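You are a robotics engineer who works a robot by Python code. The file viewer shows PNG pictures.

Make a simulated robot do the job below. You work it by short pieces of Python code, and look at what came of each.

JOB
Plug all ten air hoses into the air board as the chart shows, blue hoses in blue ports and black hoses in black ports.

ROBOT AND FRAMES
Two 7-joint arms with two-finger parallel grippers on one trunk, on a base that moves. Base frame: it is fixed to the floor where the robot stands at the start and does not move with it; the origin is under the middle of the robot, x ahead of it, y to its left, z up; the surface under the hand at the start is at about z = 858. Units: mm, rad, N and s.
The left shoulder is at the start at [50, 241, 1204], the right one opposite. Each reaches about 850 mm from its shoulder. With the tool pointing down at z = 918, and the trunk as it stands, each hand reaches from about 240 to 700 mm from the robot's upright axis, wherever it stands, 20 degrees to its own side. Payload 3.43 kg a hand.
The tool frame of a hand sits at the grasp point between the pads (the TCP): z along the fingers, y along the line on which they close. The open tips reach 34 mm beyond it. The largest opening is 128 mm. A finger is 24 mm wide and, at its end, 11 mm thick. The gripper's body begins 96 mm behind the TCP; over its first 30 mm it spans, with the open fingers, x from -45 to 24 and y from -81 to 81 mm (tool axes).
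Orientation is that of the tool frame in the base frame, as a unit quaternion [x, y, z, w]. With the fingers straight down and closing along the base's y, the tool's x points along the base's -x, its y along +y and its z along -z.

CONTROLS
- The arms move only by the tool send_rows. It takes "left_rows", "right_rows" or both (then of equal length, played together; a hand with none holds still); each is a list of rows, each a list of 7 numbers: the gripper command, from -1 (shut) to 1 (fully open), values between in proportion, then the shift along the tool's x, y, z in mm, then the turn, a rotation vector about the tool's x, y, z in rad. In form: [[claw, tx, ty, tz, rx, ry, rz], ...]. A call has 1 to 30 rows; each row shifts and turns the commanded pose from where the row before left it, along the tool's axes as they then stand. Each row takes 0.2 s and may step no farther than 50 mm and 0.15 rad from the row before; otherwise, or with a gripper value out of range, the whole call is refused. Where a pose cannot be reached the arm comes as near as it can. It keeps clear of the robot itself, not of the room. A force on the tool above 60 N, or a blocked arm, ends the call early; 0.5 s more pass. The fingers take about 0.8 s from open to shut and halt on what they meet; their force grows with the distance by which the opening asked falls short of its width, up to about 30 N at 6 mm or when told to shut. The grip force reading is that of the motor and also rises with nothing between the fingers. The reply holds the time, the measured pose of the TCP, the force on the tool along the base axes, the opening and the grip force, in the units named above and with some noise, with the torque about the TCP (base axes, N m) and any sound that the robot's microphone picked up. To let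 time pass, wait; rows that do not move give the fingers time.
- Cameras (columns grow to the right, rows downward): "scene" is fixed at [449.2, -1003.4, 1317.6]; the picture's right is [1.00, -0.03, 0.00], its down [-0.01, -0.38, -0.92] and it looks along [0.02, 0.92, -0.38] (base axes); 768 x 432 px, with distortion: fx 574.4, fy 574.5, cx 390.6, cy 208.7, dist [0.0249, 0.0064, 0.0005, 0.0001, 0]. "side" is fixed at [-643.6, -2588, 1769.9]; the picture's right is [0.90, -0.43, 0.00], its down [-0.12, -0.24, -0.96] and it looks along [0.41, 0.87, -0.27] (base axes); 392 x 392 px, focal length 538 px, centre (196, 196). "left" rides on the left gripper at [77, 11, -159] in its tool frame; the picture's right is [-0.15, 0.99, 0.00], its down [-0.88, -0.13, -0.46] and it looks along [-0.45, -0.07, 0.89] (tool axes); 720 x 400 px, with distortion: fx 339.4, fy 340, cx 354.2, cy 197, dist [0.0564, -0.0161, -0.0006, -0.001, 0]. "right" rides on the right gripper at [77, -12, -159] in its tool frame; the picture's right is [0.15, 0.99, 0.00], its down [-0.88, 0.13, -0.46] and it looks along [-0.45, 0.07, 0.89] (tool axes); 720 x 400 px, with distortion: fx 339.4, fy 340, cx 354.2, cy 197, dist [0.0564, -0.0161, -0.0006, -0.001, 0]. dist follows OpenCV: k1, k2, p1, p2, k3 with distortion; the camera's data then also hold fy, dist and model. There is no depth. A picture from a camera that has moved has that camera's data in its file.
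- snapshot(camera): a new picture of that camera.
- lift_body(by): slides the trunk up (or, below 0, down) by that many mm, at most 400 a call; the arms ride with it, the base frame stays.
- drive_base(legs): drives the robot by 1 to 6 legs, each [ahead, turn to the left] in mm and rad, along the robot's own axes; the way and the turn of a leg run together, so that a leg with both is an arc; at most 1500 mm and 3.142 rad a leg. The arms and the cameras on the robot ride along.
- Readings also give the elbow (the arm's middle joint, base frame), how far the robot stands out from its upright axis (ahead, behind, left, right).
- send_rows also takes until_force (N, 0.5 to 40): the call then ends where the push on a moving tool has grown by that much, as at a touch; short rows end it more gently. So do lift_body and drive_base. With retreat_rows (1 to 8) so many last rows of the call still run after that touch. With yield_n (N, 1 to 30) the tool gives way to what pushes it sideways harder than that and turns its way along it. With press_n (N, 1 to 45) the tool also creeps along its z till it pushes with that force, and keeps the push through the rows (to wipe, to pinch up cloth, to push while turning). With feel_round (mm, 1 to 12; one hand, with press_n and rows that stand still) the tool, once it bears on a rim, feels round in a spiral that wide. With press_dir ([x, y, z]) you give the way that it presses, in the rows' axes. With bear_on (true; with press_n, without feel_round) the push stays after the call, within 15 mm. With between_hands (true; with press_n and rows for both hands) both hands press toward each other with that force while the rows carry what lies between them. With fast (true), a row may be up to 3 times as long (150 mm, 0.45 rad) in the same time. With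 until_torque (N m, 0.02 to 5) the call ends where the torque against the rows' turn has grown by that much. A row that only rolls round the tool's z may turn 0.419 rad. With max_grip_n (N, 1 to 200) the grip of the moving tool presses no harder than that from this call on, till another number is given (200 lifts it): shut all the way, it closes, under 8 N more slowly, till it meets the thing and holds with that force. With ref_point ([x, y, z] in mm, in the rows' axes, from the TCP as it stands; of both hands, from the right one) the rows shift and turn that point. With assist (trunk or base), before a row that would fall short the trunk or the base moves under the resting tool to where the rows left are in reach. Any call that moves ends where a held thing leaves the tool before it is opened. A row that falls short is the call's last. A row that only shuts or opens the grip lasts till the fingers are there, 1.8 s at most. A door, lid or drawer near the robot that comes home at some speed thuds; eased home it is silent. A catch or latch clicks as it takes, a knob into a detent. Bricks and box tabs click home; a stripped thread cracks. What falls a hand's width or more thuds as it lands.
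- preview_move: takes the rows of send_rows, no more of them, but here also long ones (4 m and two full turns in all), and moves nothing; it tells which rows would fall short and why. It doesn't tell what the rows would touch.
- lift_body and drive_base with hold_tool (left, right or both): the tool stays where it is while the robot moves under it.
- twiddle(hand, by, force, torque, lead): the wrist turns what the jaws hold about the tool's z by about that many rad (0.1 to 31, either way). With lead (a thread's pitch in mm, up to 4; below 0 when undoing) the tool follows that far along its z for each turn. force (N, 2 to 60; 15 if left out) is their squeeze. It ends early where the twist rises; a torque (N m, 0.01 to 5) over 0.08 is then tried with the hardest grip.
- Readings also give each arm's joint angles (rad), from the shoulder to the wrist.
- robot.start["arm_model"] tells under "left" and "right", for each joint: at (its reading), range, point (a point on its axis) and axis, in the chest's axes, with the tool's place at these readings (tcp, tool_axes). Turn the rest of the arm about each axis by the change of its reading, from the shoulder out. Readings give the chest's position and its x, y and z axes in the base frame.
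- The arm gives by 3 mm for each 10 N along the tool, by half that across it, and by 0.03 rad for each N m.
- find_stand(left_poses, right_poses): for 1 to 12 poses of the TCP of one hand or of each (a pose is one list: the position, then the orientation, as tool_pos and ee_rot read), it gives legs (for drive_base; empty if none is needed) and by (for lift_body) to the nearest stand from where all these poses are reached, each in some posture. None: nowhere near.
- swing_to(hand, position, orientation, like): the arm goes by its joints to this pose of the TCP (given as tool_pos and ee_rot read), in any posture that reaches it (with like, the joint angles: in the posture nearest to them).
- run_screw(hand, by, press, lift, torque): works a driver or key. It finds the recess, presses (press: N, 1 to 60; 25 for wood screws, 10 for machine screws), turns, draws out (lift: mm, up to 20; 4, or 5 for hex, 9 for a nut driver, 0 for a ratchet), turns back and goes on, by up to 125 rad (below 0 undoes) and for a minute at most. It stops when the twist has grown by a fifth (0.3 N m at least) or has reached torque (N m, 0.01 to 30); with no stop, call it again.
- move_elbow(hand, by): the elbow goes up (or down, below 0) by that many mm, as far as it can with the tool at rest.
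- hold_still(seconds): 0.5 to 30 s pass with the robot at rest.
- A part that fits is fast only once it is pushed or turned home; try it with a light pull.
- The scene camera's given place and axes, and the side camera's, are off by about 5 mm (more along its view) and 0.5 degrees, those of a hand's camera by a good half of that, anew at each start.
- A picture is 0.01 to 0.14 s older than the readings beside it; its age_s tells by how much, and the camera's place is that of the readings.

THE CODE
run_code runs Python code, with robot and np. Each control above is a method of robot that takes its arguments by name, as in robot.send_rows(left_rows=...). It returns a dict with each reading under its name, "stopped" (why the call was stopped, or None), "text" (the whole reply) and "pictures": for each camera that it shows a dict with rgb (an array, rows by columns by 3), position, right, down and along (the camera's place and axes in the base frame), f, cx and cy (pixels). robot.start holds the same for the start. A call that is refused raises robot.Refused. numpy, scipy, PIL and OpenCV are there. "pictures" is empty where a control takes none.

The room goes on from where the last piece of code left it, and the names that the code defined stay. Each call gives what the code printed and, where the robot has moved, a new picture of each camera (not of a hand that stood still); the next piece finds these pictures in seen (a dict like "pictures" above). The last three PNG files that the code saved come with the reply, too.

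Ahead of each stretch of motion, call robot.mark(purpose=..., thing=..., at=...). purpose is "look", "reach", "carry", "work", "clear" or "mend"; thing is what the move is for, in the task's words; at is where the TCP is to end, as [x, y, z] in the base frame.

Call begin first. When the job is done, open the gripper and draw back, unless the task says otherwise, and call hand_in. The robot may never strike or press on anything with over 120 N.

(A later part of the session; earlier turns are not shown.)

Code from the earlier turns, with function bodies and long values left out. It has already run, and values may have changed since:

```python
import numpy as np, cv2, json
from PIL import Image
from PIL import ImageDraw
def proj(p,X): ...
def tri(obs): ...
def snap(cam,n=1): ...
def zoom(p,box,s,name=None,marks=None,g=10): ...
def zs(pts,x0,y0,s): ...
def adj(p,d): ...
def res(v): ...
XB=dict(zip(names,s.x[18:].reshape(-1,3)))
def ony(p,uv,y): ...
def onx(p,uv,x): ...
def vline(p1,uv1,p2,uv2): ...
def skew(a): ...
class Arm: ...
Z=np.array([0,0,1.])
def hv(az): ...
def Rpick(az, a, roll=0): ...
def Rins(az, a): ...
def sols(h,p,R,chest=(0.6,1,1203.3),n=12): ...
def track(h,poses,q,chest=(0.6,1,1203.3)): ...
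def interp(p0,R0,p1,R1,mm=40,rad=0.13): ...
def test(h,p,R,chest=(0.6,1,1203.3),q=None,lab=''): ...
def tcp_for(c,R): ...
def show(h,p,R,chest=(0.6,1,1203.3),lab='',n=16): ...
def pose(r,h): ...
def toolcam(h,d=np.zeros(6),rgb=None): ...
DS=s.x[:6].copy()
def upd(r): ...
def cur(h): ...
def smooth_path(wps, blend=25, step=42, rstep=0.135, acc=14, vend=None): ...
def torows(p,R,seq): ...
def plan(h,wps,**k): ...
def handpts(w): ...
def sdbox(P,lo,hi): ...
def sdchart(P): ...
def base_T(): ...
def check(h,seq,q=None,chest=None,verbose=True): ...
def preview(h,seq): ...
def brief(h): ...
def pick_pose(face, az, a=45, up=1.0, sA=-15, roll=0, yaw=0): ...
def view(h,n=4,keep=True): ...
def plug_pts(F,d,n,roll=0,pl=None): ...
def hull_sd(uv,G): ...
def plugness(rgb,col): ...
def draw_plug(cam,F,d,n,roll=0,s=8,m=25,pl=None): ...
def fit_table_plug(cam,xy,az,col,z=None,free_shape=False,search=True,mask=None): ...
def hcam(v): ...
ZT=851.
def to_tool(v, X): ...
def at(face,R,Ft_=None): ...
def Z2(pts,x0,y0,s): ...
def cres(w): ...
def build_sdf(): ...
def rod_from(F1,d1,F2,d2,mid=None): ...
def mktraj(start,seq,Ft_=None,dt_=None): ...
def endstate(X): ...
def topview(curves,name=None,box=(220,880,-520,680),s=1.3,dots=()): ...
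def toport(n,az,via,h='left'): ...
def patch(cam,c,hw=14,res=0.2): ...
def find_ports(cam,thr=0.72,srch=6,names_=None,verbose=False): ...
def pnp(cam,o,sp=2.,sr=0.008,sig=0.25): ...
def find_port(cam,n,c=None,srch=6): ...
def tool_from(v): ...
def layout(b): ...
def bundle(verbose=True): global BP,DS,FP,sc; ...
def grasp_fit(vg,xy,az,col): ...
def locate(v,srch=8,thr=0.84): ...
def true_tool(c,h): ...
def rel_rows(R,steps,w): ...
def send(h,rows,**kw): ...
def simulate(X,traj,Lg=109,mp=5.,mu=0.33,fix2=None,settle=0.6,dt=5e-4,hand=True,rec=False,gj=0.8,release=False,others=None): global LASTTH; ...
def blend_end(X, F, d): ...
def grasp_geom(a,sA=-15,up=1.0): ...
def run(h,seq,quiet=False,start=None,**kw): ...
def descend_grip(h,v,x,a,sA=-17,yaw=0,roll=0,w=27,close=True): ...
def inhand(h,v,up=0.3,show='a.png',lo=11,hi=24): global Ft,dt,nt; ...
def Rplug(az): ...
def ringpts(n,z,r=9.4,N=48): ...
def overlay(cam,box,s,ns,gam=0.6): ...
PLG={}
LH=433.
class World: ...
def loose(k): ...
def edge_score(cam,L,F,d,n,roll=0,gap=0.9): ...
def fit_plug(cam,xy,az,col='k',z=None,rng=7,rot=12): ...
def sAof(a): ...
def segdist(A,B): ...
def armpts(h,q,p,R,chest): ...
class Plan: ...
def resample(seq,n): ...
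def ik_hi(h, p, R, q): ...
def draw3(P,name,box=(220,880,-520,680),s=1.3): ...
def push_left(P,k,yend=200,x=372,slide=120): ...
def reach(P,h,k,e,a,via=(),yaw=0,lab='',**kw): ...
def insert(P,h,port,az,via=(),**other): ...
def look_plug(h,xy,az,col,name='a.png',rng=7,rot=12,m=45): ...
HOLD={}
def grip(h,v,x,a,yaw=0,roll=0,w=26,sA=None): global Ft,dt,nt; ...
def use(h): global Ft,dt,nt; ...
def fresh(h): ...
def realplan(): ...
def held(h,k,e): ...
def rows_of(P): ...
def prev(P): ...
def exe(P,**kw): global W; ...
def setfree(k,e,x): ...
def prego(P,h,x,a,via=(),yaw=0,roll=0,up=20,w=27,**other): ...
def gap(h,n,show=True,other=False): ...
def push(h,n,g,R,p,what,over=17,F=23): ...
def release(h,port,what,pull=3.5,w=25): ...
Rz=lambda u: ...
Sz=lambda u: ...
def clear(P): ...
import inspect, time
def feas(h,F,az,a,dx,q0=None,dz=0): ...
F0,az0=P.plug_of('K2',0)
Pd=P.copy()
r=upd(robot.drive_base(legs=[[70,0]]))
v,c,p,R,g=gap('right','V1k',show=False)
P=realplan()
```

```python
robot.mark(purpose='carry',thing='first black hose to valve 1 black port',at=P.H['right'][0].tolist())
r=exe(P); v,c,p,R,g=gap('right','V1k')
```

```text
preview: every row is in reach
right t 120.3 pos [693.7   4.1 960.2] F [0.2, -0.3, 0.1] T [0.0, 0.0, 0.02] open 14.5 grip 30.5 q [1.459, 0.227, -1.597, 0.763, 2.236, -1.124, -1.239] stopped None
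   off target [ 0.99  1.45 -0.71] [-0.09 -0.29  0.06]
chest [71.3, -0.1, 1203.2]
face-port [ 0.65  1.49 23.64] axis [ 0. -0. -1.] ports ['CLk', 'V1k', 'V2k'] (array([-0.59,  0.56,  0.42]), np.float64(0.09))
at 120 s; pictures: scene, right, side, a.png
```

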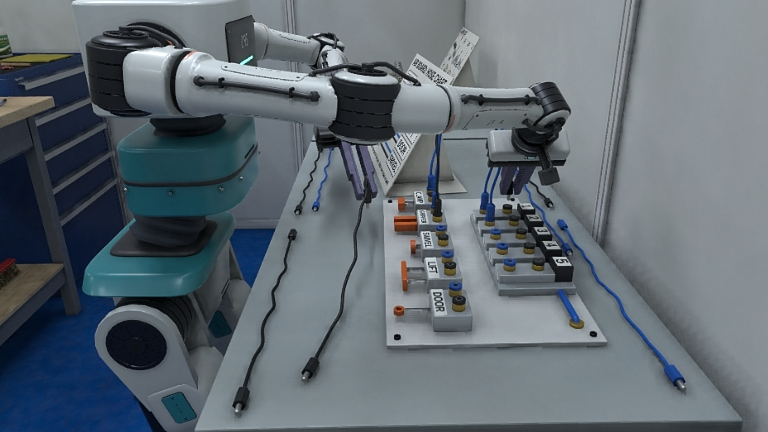

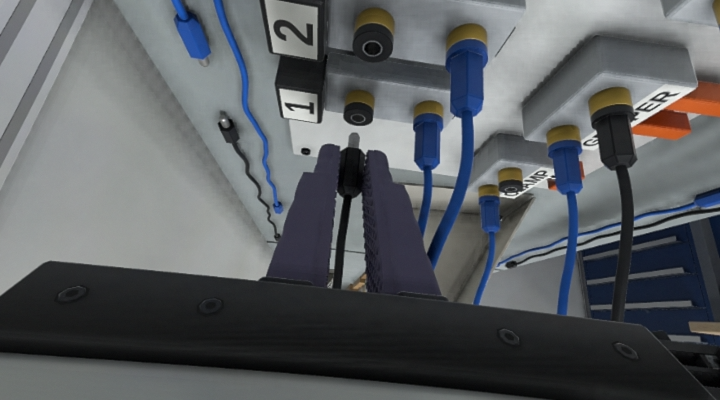

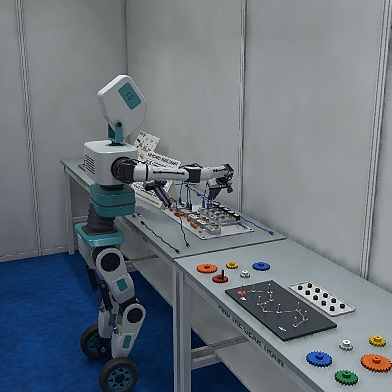

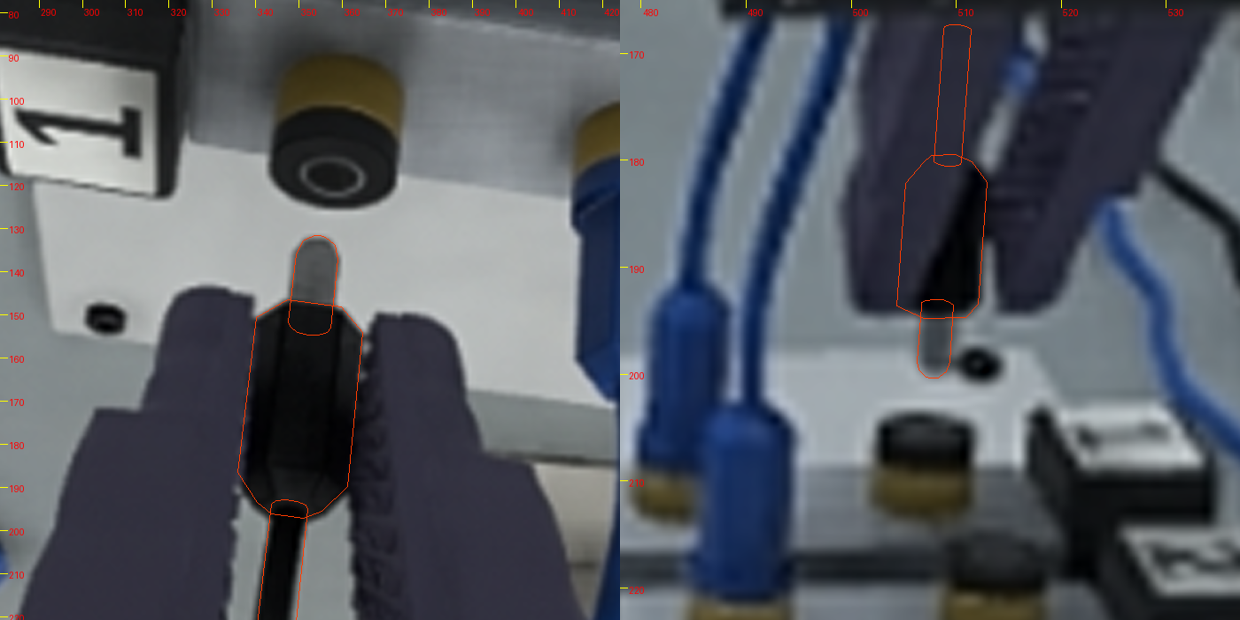

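```python
vV1k=v; cV1k=c
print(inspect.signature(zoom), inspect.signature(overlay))
def boxpts(lo,hi):
    import itertools
    E=[]
    cs=np.array(list(itertools.product(*zip(lo,hi))),float)
    for i in range(8):
        for j in range(i):
            if (cs[i]!=cs[j]).sum()==1: E.append(np.linspace(cs[i],cs[j],8))
    return E
def drawlines(cam,lines,box,s=5,col=(255,60,0)):
    x0,y0,x1,y1=box; im=Image.fromarray(cam['rgb'].astype(np.uint8)).crop(box).resize(((x1-x0)*s,(y1-y0)*s),Image.BICUBIC); d=ImageDraw.Draw(im)
    for L in lines: d.line([tuple((u-[x0,y0]+.5)*s) for u in proj(cam,np.array(L,float))],fill=col,width=1)
    return im
L=[]
for i in (1,2,3,4,5):
    yc=XB[f'V{i}k'][1]; L+=boxpts((714,yc-18,870),(744,yc+18,902))
drawlines(c,L,(240,0,400,160),s=5).save('a.png')
drawlines(adj(snap('scene',4),DS),L,(480,170,600,300),s=7).save('b.png')
Hh=handpts(14.5)[:80]@R.T+p-g; print('lowest finger pts at seat',Hh[np.argsort(Hh[:,2])[:4]], XB['V1k'])
```

```text
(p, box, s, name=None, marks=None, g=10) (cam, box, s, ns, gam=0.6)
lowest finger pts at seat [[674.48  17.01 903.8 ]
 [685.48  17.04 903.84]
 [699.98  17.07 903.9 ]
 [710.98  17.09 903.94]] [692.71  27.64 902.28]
at 120 s; pictures: a.png, b.png
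```

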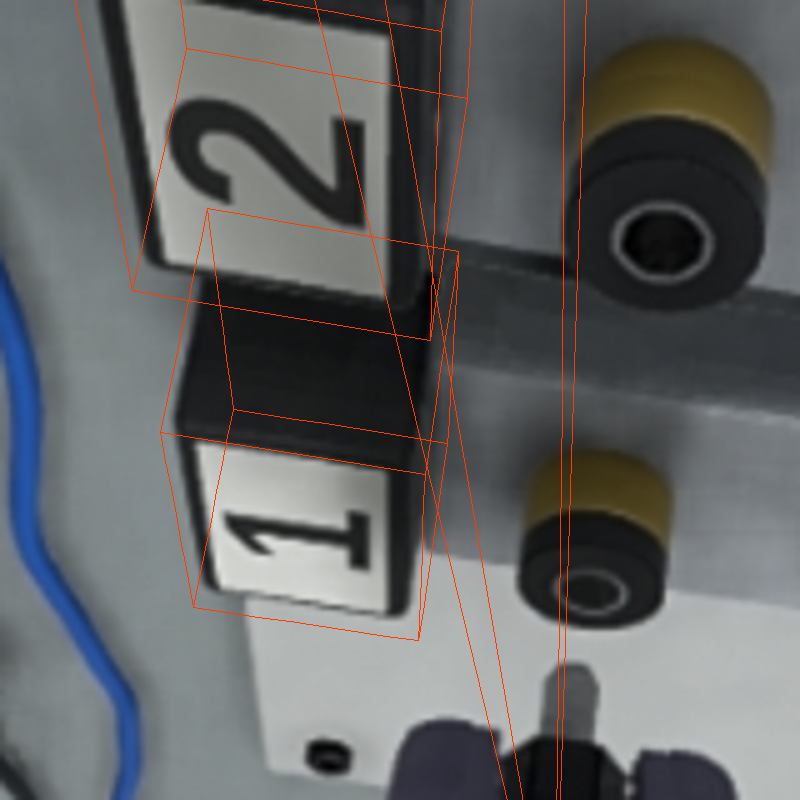

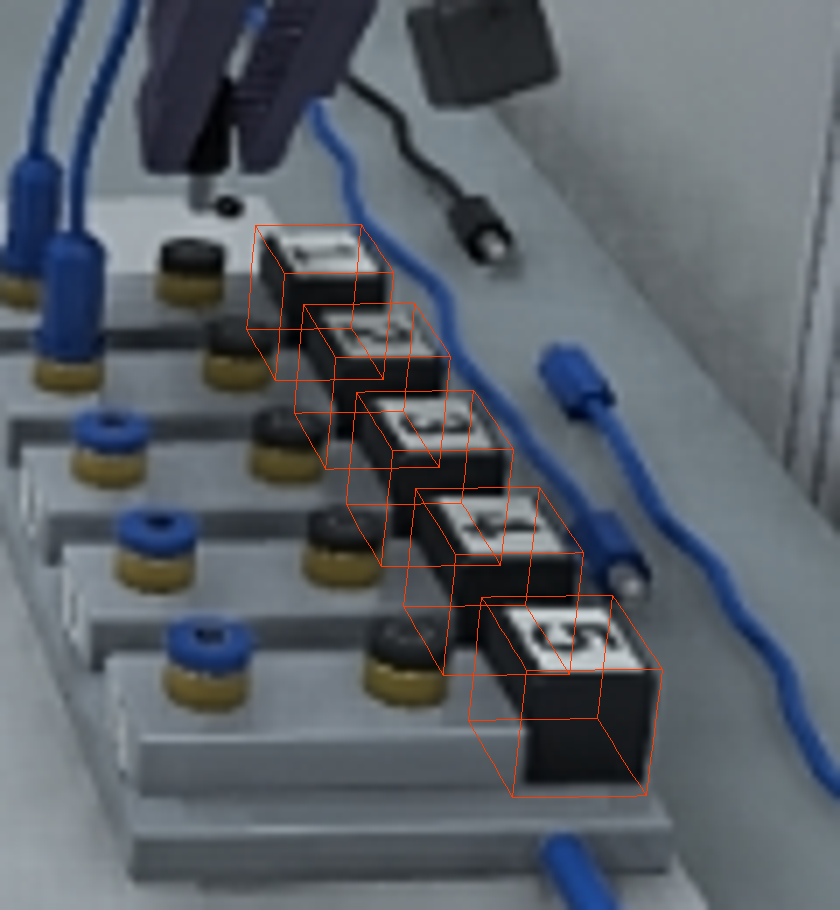

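```python
ok=push('right','V1k',g,R,p,'first black hose into valve 1 black port')
v,c,p,R,g=gap('right','V1k')
if ok: release('right','V1k','first black hose at valve 1',pull=4,w=24)
```

```text
>> ['heard: snap']
right t 123.0 pos [691.7   3.3 935.8] F [-1.2, 0.5, 23.0] T [0.46, 0.1, 0.05] open 14.5 grip 30.1 q [1.393, 0.218, -1.581, 0.719, 2.25, -1.096, -1.318] stopped None
face-port [-0.18  0.46 -0.66] axis [ 0.01  0.03 -1.  ] ports ['CLk', 'V2k'] (array([-2.29,  0.35, -0.37]), np.float64(0.03))
right t 124.0 pos [692.1   4.8 936.6] F [0.5, 2.4, -7.1] T [-0.08, -0.04, -0.04] open 14.5 grip 29.9 q [1.41, 0.215, -1.59, 0.733, 2.22, -1.105, -1.276] stopped None
   pull -7.1 rose 0.3
right t 125.8 pos [692.2   5.  937. ] F [-0.5, -0.5, 0.0] T [-0.04, -0.05, -0.01] open 24.5 grip 0.1 q [1.408, 0.209, -1.585, 0.723, 2.22, -1.108, -1.283] stopped None
at 126 s; pictures: scene, right, side, a.png
```

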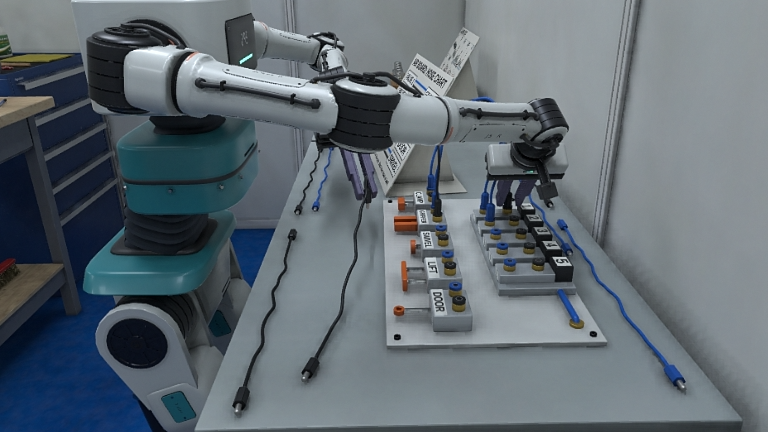

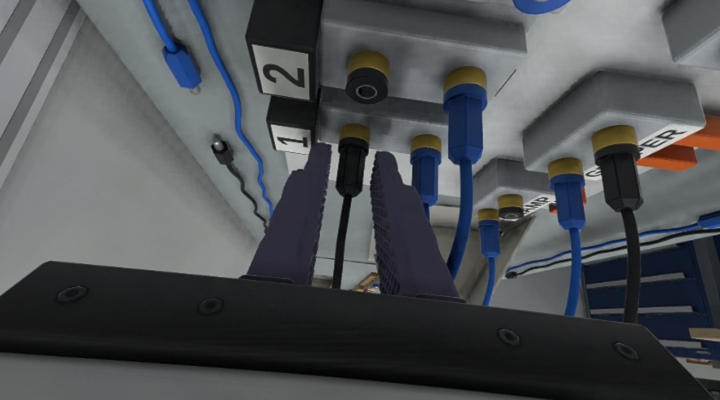

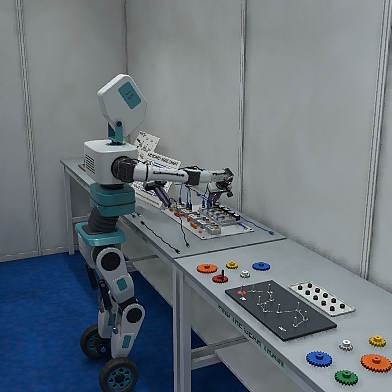

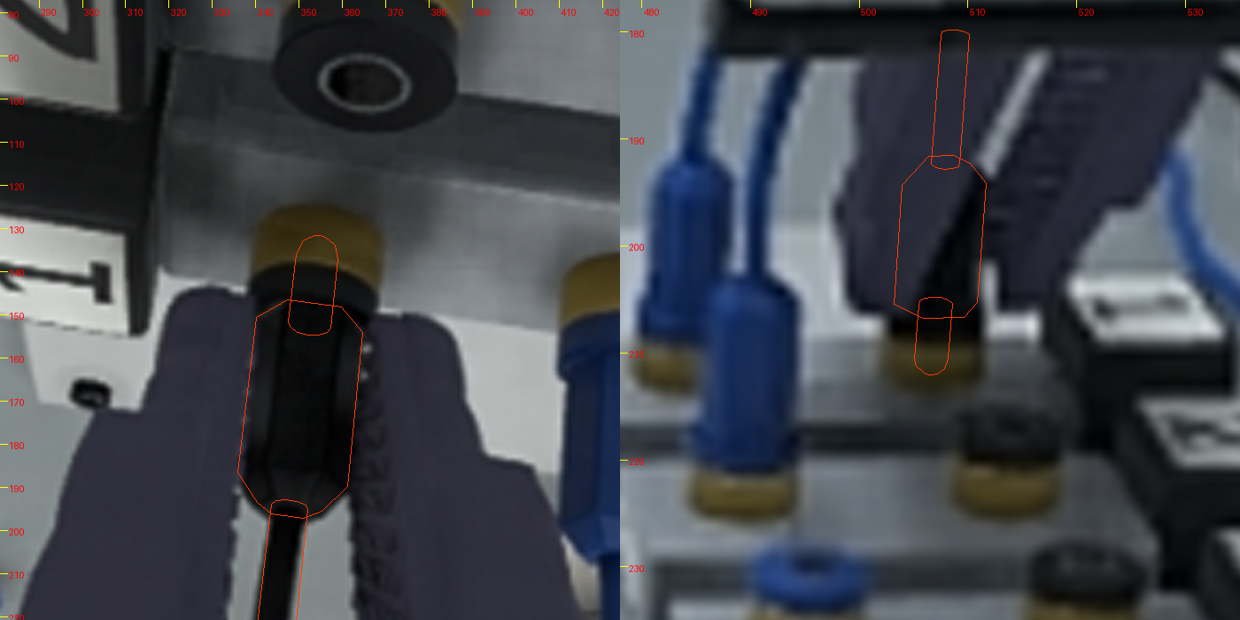

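```python
s1=adj(snap('scene',4),DS); F1,az1=realplan().plug_of('K2',1); print(F1,az1)
x,e=fit_plug(s1,F1[:2],az1,'k',rng=14,rot=15); print(x,e); draw_plug(s1,np.r_[x[:2],ZT+6.5],hv(x[2]),Z,m=25).save('a.png')
setfree('K2',1,x)
P=realplan()
pp=prego(P,'right',x,44,via=[P.back('right',70,15),((600,-230,1020),Rpick(290,-10),27),((450,-350,980),Rpick(268,35),27)],up=24); prev(P)
```

```text
[ 349.29 -408.32  857.42] 259.5454262144549
[ 350.51 -415.17  256.76] 0.8559741945754583
[pre] 19 rows right: err 0.000 marg 0.11 q [ 1.66  0.93 -2.17  2.23  1.28 -1.89  0.01] arms 187 {}
   K1: moved 34 hand 0 tens 0 twist 134
   K2: moved 10 hand 0 tens 1 free- (array([ 353., -406.,  857.]), -100, 1)
preview: every row is in reach
at 126 s; pictures: scene, side, a.png
```

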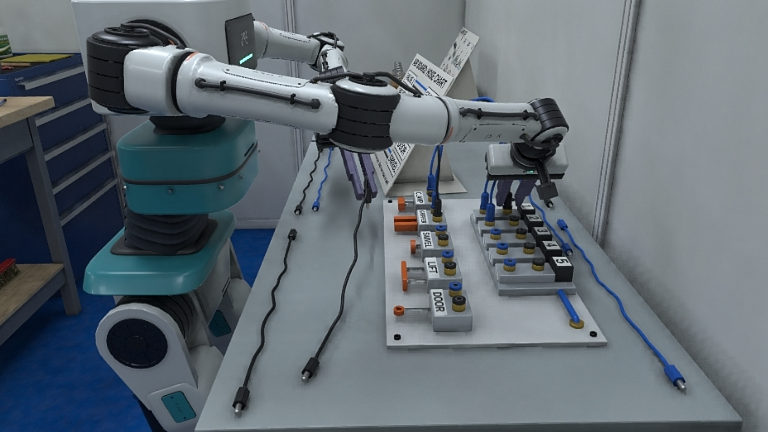

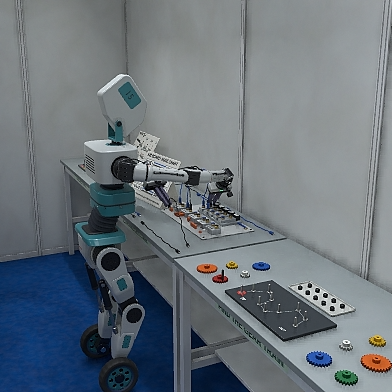

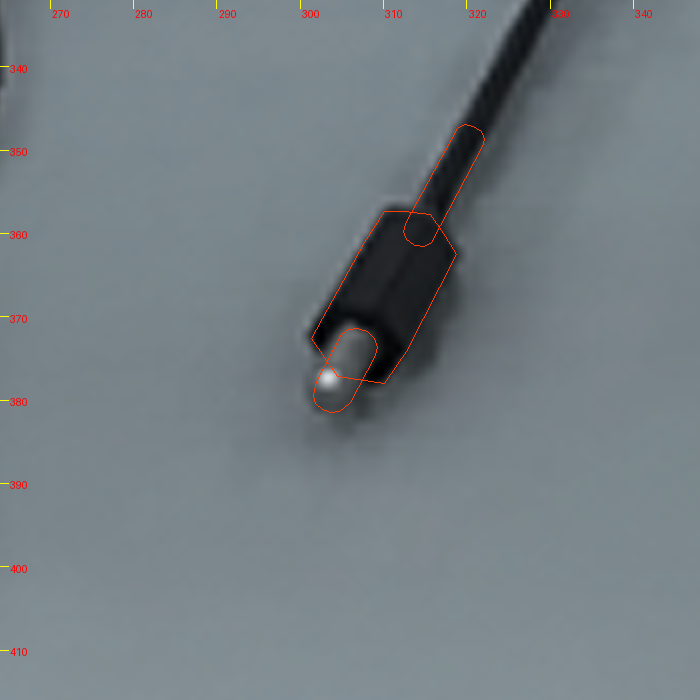

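```python
robot.mark(purpose='reach',thing='second black hose, free plug',at=pp.tolist())
r=exe(P); v,x=look_plug('right',x[:2],x[2],'k')
```

```text
preview: every row is in reach
right t 130.1 pos [ 357.2 -382.3  909.8] F [0.3, 0.5, 0.5] T [0.02, 0.0, 0.03] open 26.7 grip 0.1 q [1.766, 0.897, -2.292, 2.244, 1.316, -1.817, 0.033] stopped None
   off target [-0.94  0.44  2.8 ] [ 0.27 -0.15  0.15]
chest [72.2, -1.4, 1206.4]
plug [ 349.89 -412.68  255.32] score 0.88
at 130 s; pictures: scene, right, side, a.png
```

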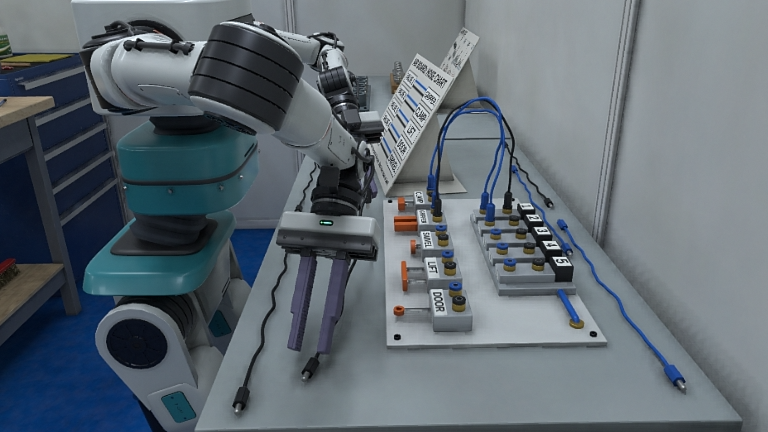

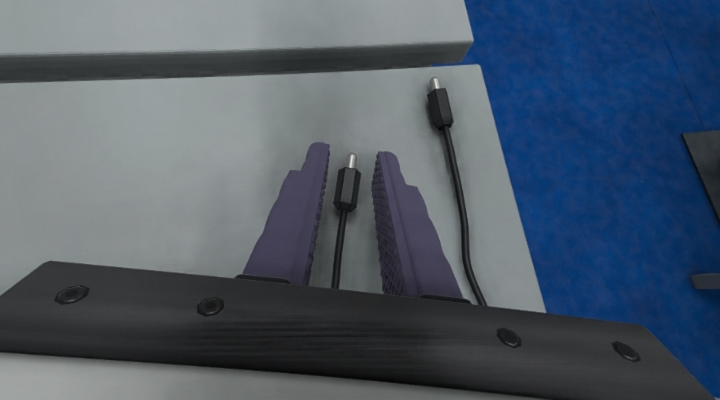

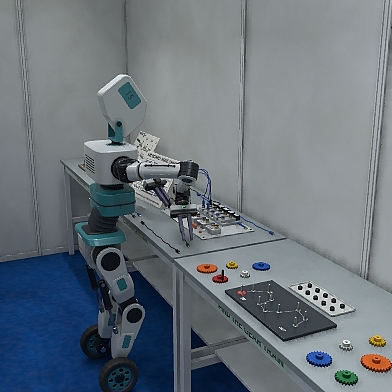

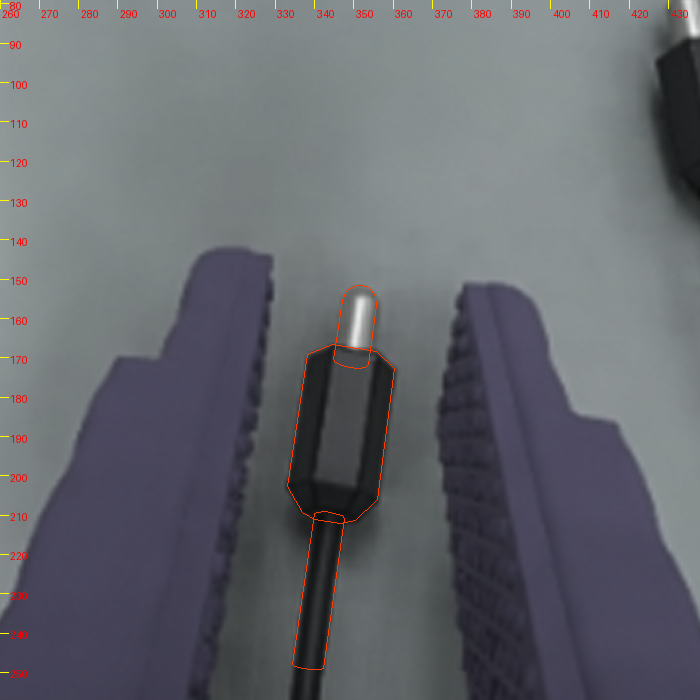

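```python
setfree('K2',1,x)
vg=grip('right',v,x,44); held('right','K2',1)
P=realplan(); F1,az1=P.plug_of('K2',1)
P.go('raise',blend=30,right=[P.tilt('right',F1+Z*25-hv(az1)*10,az1,5),P.tilt('right',(400,-300,960),az1,45),P.up('right',(480,-180,1020),270)],left=[P.up('left',(470,10,935),112),P.up('left',(520,60,932),140),P.up('left',(540,92,928),168),P.up('left',XB['CLk']+Z*24,172)]); prev(P)
```

```text
>> ["stopped in row 9 (right hand): the force on the tool changed by as much as was asked; the commanded pose now lies on the row's line, as far along as the tool got"]
right t 132.3 pos [ 359.6 -381.   882. ] F [0.2, 0.5, 0.4] T [0.0, 0.01, 0.02] open 26.7 grip 0.6 q [1.688, 0.855, -2.295, 2.176, 1.293, -1.775, 0.058] stopped stopped in row 9 (right hand): the force on the tool changed by as much as was asked; the commanded pose now lies on the row's line, as far along as the tool got
corner [ 353.61 -394.19  850.46]
right t 133.3 pos [ 359.5 -380.9  882.1] F [0.4, -0.5, 0.3] T [-0.03, 0.0, -0.02] open 14.6 grip 30.1 q [1.688, 0.855, -2.295, 2.176, 1.295, -1.775, 0.058] stopped None
sA -19.5 Ft [ 6.65  0.   42.19] dt [0.72 0.   0.69]
[raise] 15 rows right: err 0.000 marg 0.18 q [ 1.91  1.28 -1.93  1.92  2.37 -1.09 -1.16] left: err 0.000 marg 0.09 q [ 1.14  0.72 -1.54  2.37  0.29 -1.54  1.48] arms 185 {}
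   K2: moved 323 hand 0 tens 4 twist -77
preview: every row is in reach
at 133 s; pictures: scene, right, side, b.png
```

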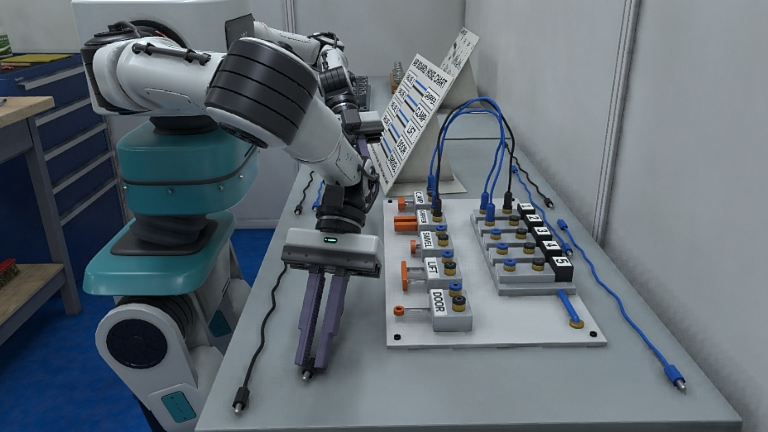

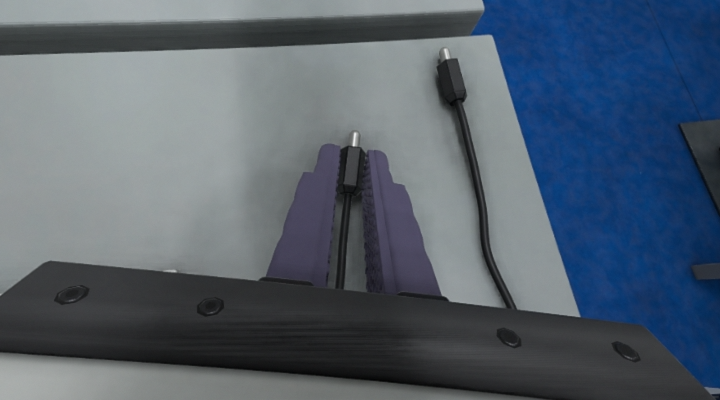

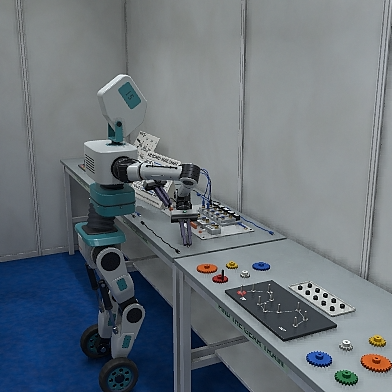

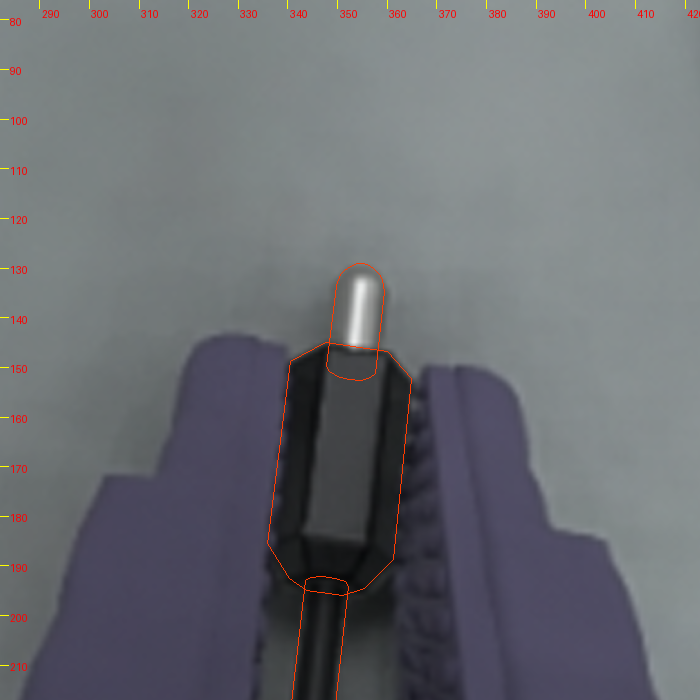

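```python
full,_=rows_of(P)
def tails(full):
    out=[]
    for (pl,Rl,_),(pr,Rr,_) in zip(full['left'],full['right']):
        a=pl+Rl@(HOLD['left'][0]-27.5*HOLD['left'][1]); b=pr+Rr@(HOLD['right'][0]-27.5*HOLD['right'][1]); out.append(round(np.linalg.norm(a-b)))
    return out
T=tails(full); print(T,LH); assert max(T)<LH-15
robot.mark(purpose='carry',thing='second black hose to the clamp black port',at=P.H['left'][0].tolist())
r=exe(P); v,c,p,R,g=gap('left','CLk',other=True)
```

```text
[390, 385, 382, 377, 369, 361, 356, 348, 338, 328, 319, 311, 306, 305, 305] 433.0
preview: every row is in reach
right t 136.8 pos [ 482.  -205.8 1053.9] F [-0.1, 0.1, -0.6] T [-0.03, 0.04, 0.0] open 14.6 grip 30.5 q [1.815, 1.29, -1.81, 1.92, 2.34, -1.112, -1.124] stopped None
   off target [ 2.    0.06 -0.1 ] [-0.15 -0.06 -0.47]
left t 136.8 pos [525.9 105.3 958.2] F [-0.1, -0.6, 0.3] T [0.02, 0.03, -0.02] open 14.4 grip 30.1 q [1.019, 0.716, -1.414, 2.367, 0.265, -1.564, 1.388] stopped None
   off target [-0.29  0.95 -0.96] [-0.2   0.14  0.05]
chest [70.8, -0.3, 1205.1]
face-port [ 0.37 -0.32 22.81] axis [-0. -0. -1.] ports ['CLk', 'SWb', 'SWk'] (array([-0.54, -0.71, -0.3 ]), np.float64(0.08))
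at 137 s; pictures: scene, right, left, side, a.png
```

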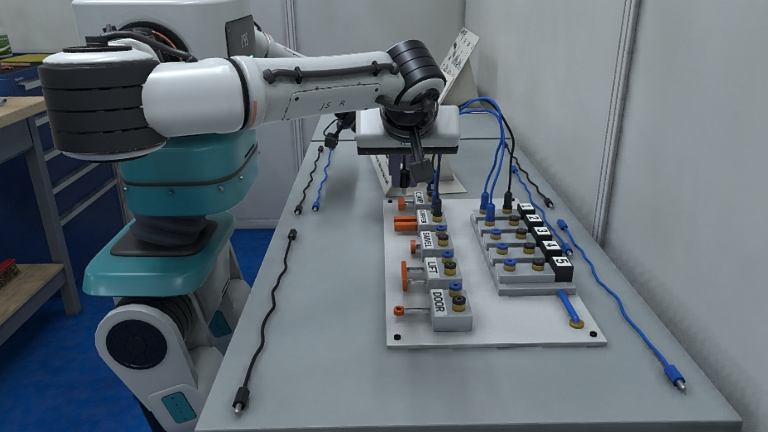

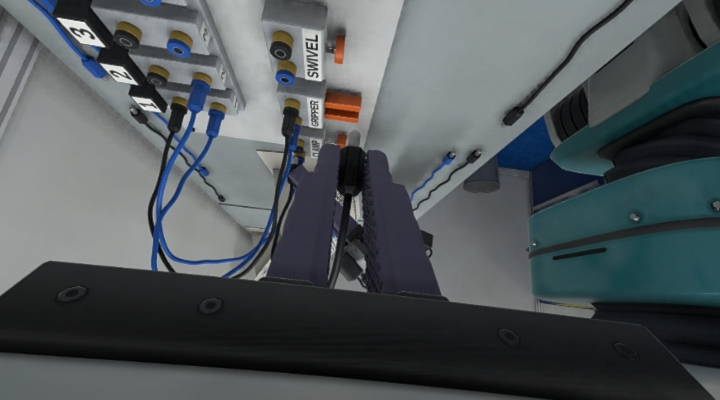

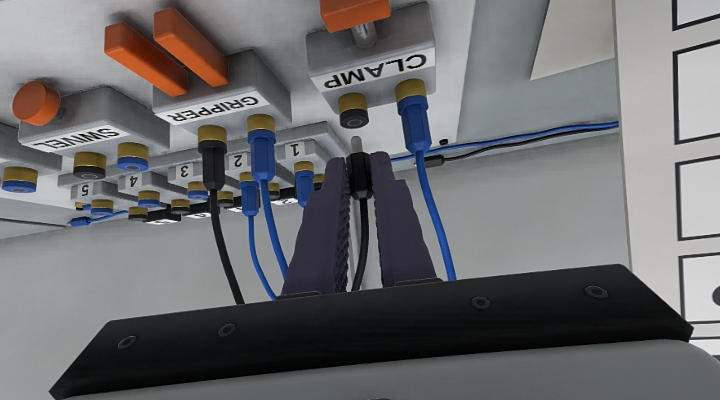

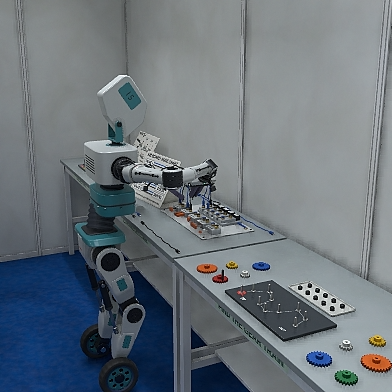

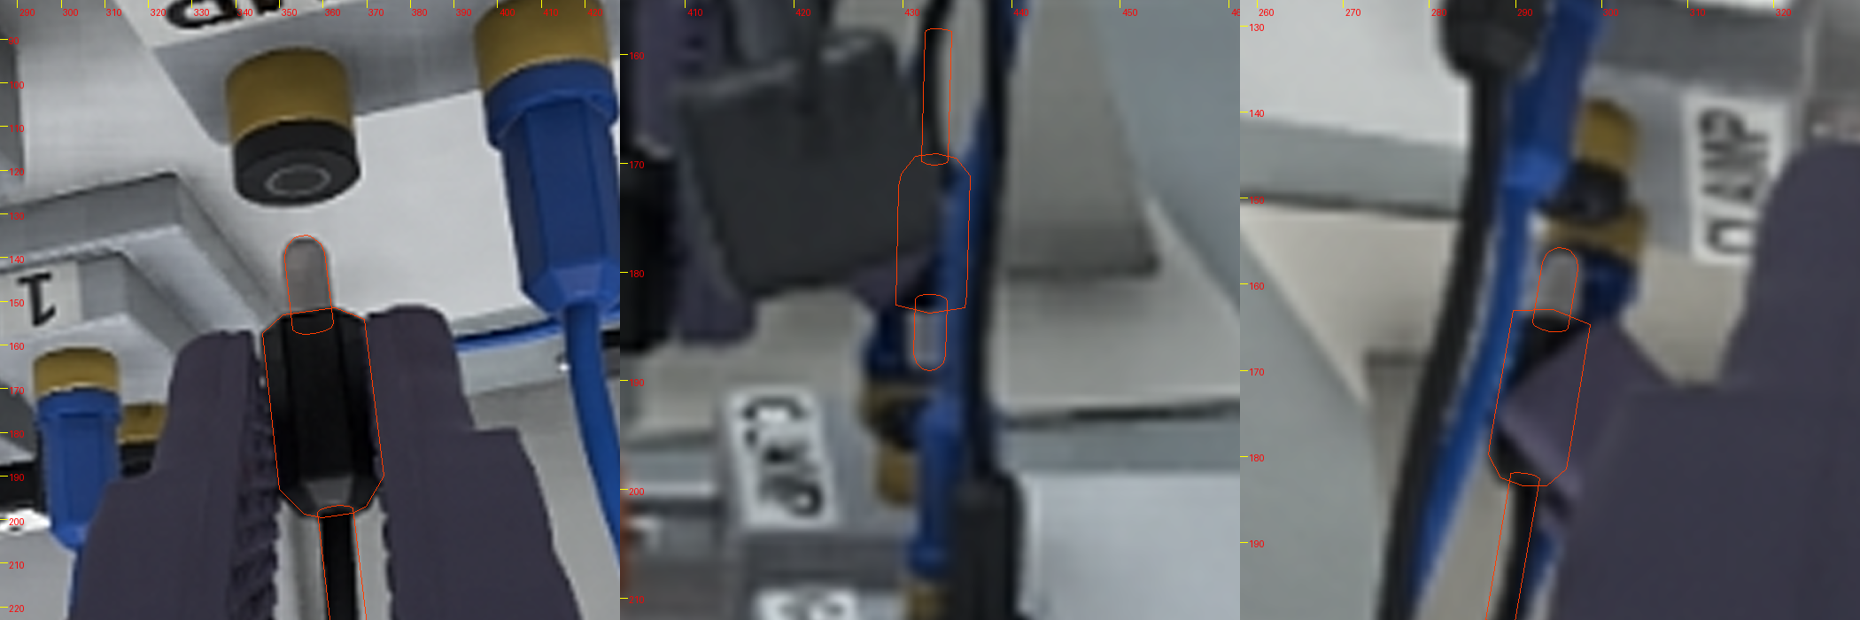

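```python
ok=push('left','CLk',g,R,p,'second black hose into the clamp black port')
v,c,p,R,g=gap('left','CLk',other=True)
if ok: release('left','CLk','second black hose at the clamp',pull=4,w=24)
```

```text
>> ['heard: snap', "stopped in row 12 (left hand): the force on the tool changed by as much as was asked; the commanded pose now lies on the row's line, as far along as the tool got"]
left t 139.9 pos [525.6 104.6 934.5] F [-2.7, 0.5, 2.6] T [0.05, 0.0, -0.02] open 14.4 grip 30.5 q [0.944, 0.723, -1.454, 2.339, 0.134, -1.51, 1.405] stopped stopped in row 12 (left hand): the force on the tool changed by as much as was asked; the commanded pose now lies on the row's line, as far along as the tool got
face-port [ 1.19 -0.11 -1.03] axis [ 0.03 -0.01 -1.  ] ports ['SWb'] None
left t 140.3 pos [525.5 104.2 934.4] F [-0.9, -0.2, -9.5] T [0.01, 0.23, -0.05] open 14.4 grip 30.1 q [0.953, 0.721, -1.443, 2.339, 0.166, -1.517, 1.398] stopped None
   pull -9.5 rose 1.9
left t 141.9 pos [526.3 105.5 935.4] F [-0.7, -0.3, -0.2] T [-0.01, -0.02, 0.0] open 24.9 grip 0.1 q [0.951, 0.721, -1.438, 2.335, 0.169, -1.513, 1.395] stopped None
at 142 s; pictures: scene, left, side, a.png
```

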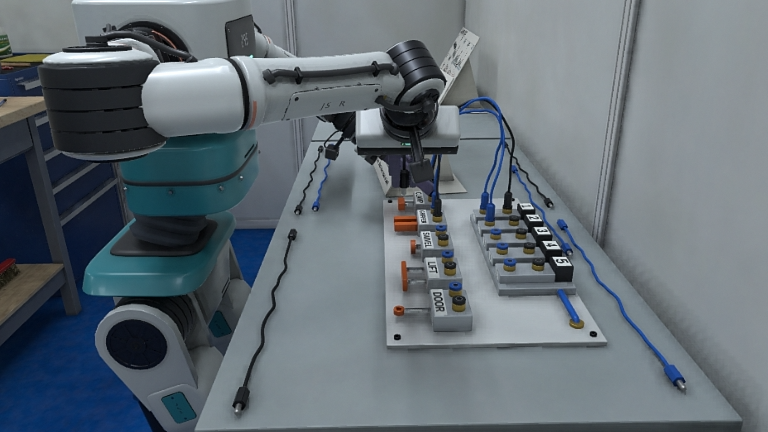

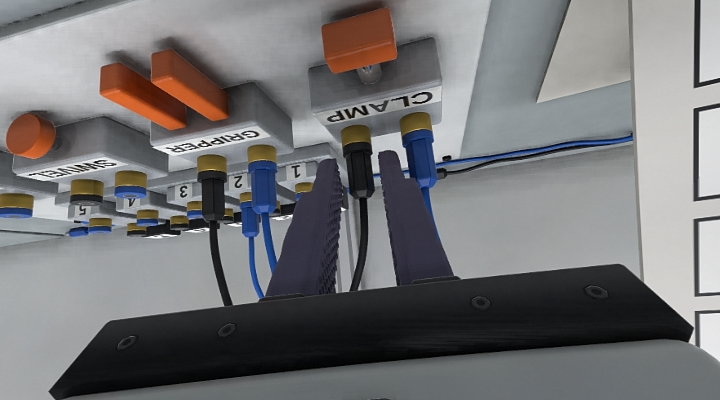

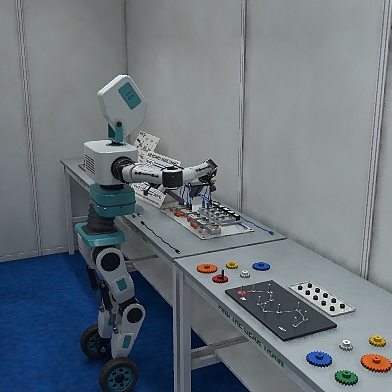

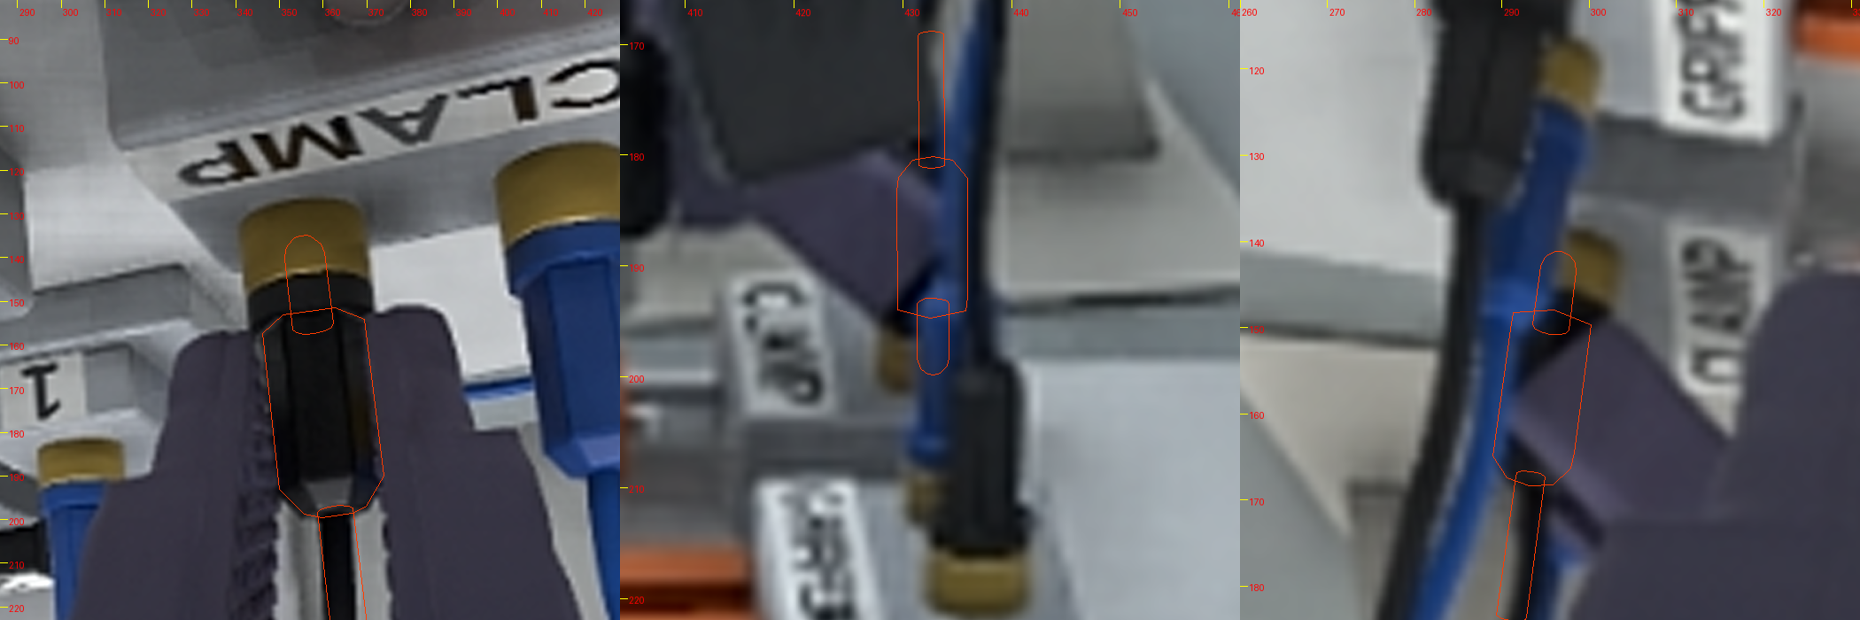

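```python
P=realplan()
pB3,RB3=pick_pose(PLG['B3+'][:2],PLG['B3+'][2],38,up=0,sA=sAof(38)); print(pB3,PLG['B3+'])
P.go('to V2k',blend=45,right=[P.up('right',F,268) for F in [(520,-85,1085),(620,-78,1112),(700,-72,1055),(696,-45,960),XB['V2k']+Z*24]],
     left=[P.back('left',18,6),((470,120,965),Rins(160,75),26),((395,290,955),Rpick(110,3),26),(pB3+[-3,0,65],RB3,27)])
prev(P); draw3(P,'a.png')
Pd=P.copy(); Pd.drive(75,sim=False); Pd.go('t',sim=False,left=[Pd.H['left']]); print(Pd.last)
```

```text
[305.   594.61 884.35] [305. 626.  90.]
[to V2k] 22 rows right: err 0.000 marg 0.20 q [ 1.57  0.38 -1.92  0.87  2.63 -1.04 -1.42] left: err 0.000 marg 0.11 q [ 1.32  1.95 -1.65  2.31  0.81 -1.56 -1.09] arms 180 {}
   K2: moved 276 hand 0 tens 0 twist 40
preview: every row is in reach
[t] 1 rows left: err 0.000 marg 0.21 q [ 1.35  1.95 -1.68  2.31  0.81 -1.57 -1.1 ] arms 372 {}
{'worst': {'left': np.float64(1.0380897059999607e-05), 'right': 0}, 'mg': {'left': np.float64(0.2067165625965215), 'right': 9}, 'mins': {'l-fing-board': 382, 'l-fing-chart': 38, 'l-fing-wall': 468, 'l-fing-trunk': 399, 'l-body-table': 146, 'l-body-board': 339, 'l-body-act': 342, 'l-body-valves': 472, 'l-body-chart': 62, 'l-body-wall': 437, 'l-body-trunk': 271, 'l-arm-table': 239, 'l-arm-board': 347, 'l-arm-act': 344, 'l-arm-valves': 476, 'l-arm-chart': 141, 'l-arm-wall': 454, 'l-arm-trunk': 261}, 'dmin': np.float64(372.29999999999995)}
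at 142 s; pictures: scene, side, a.png
```

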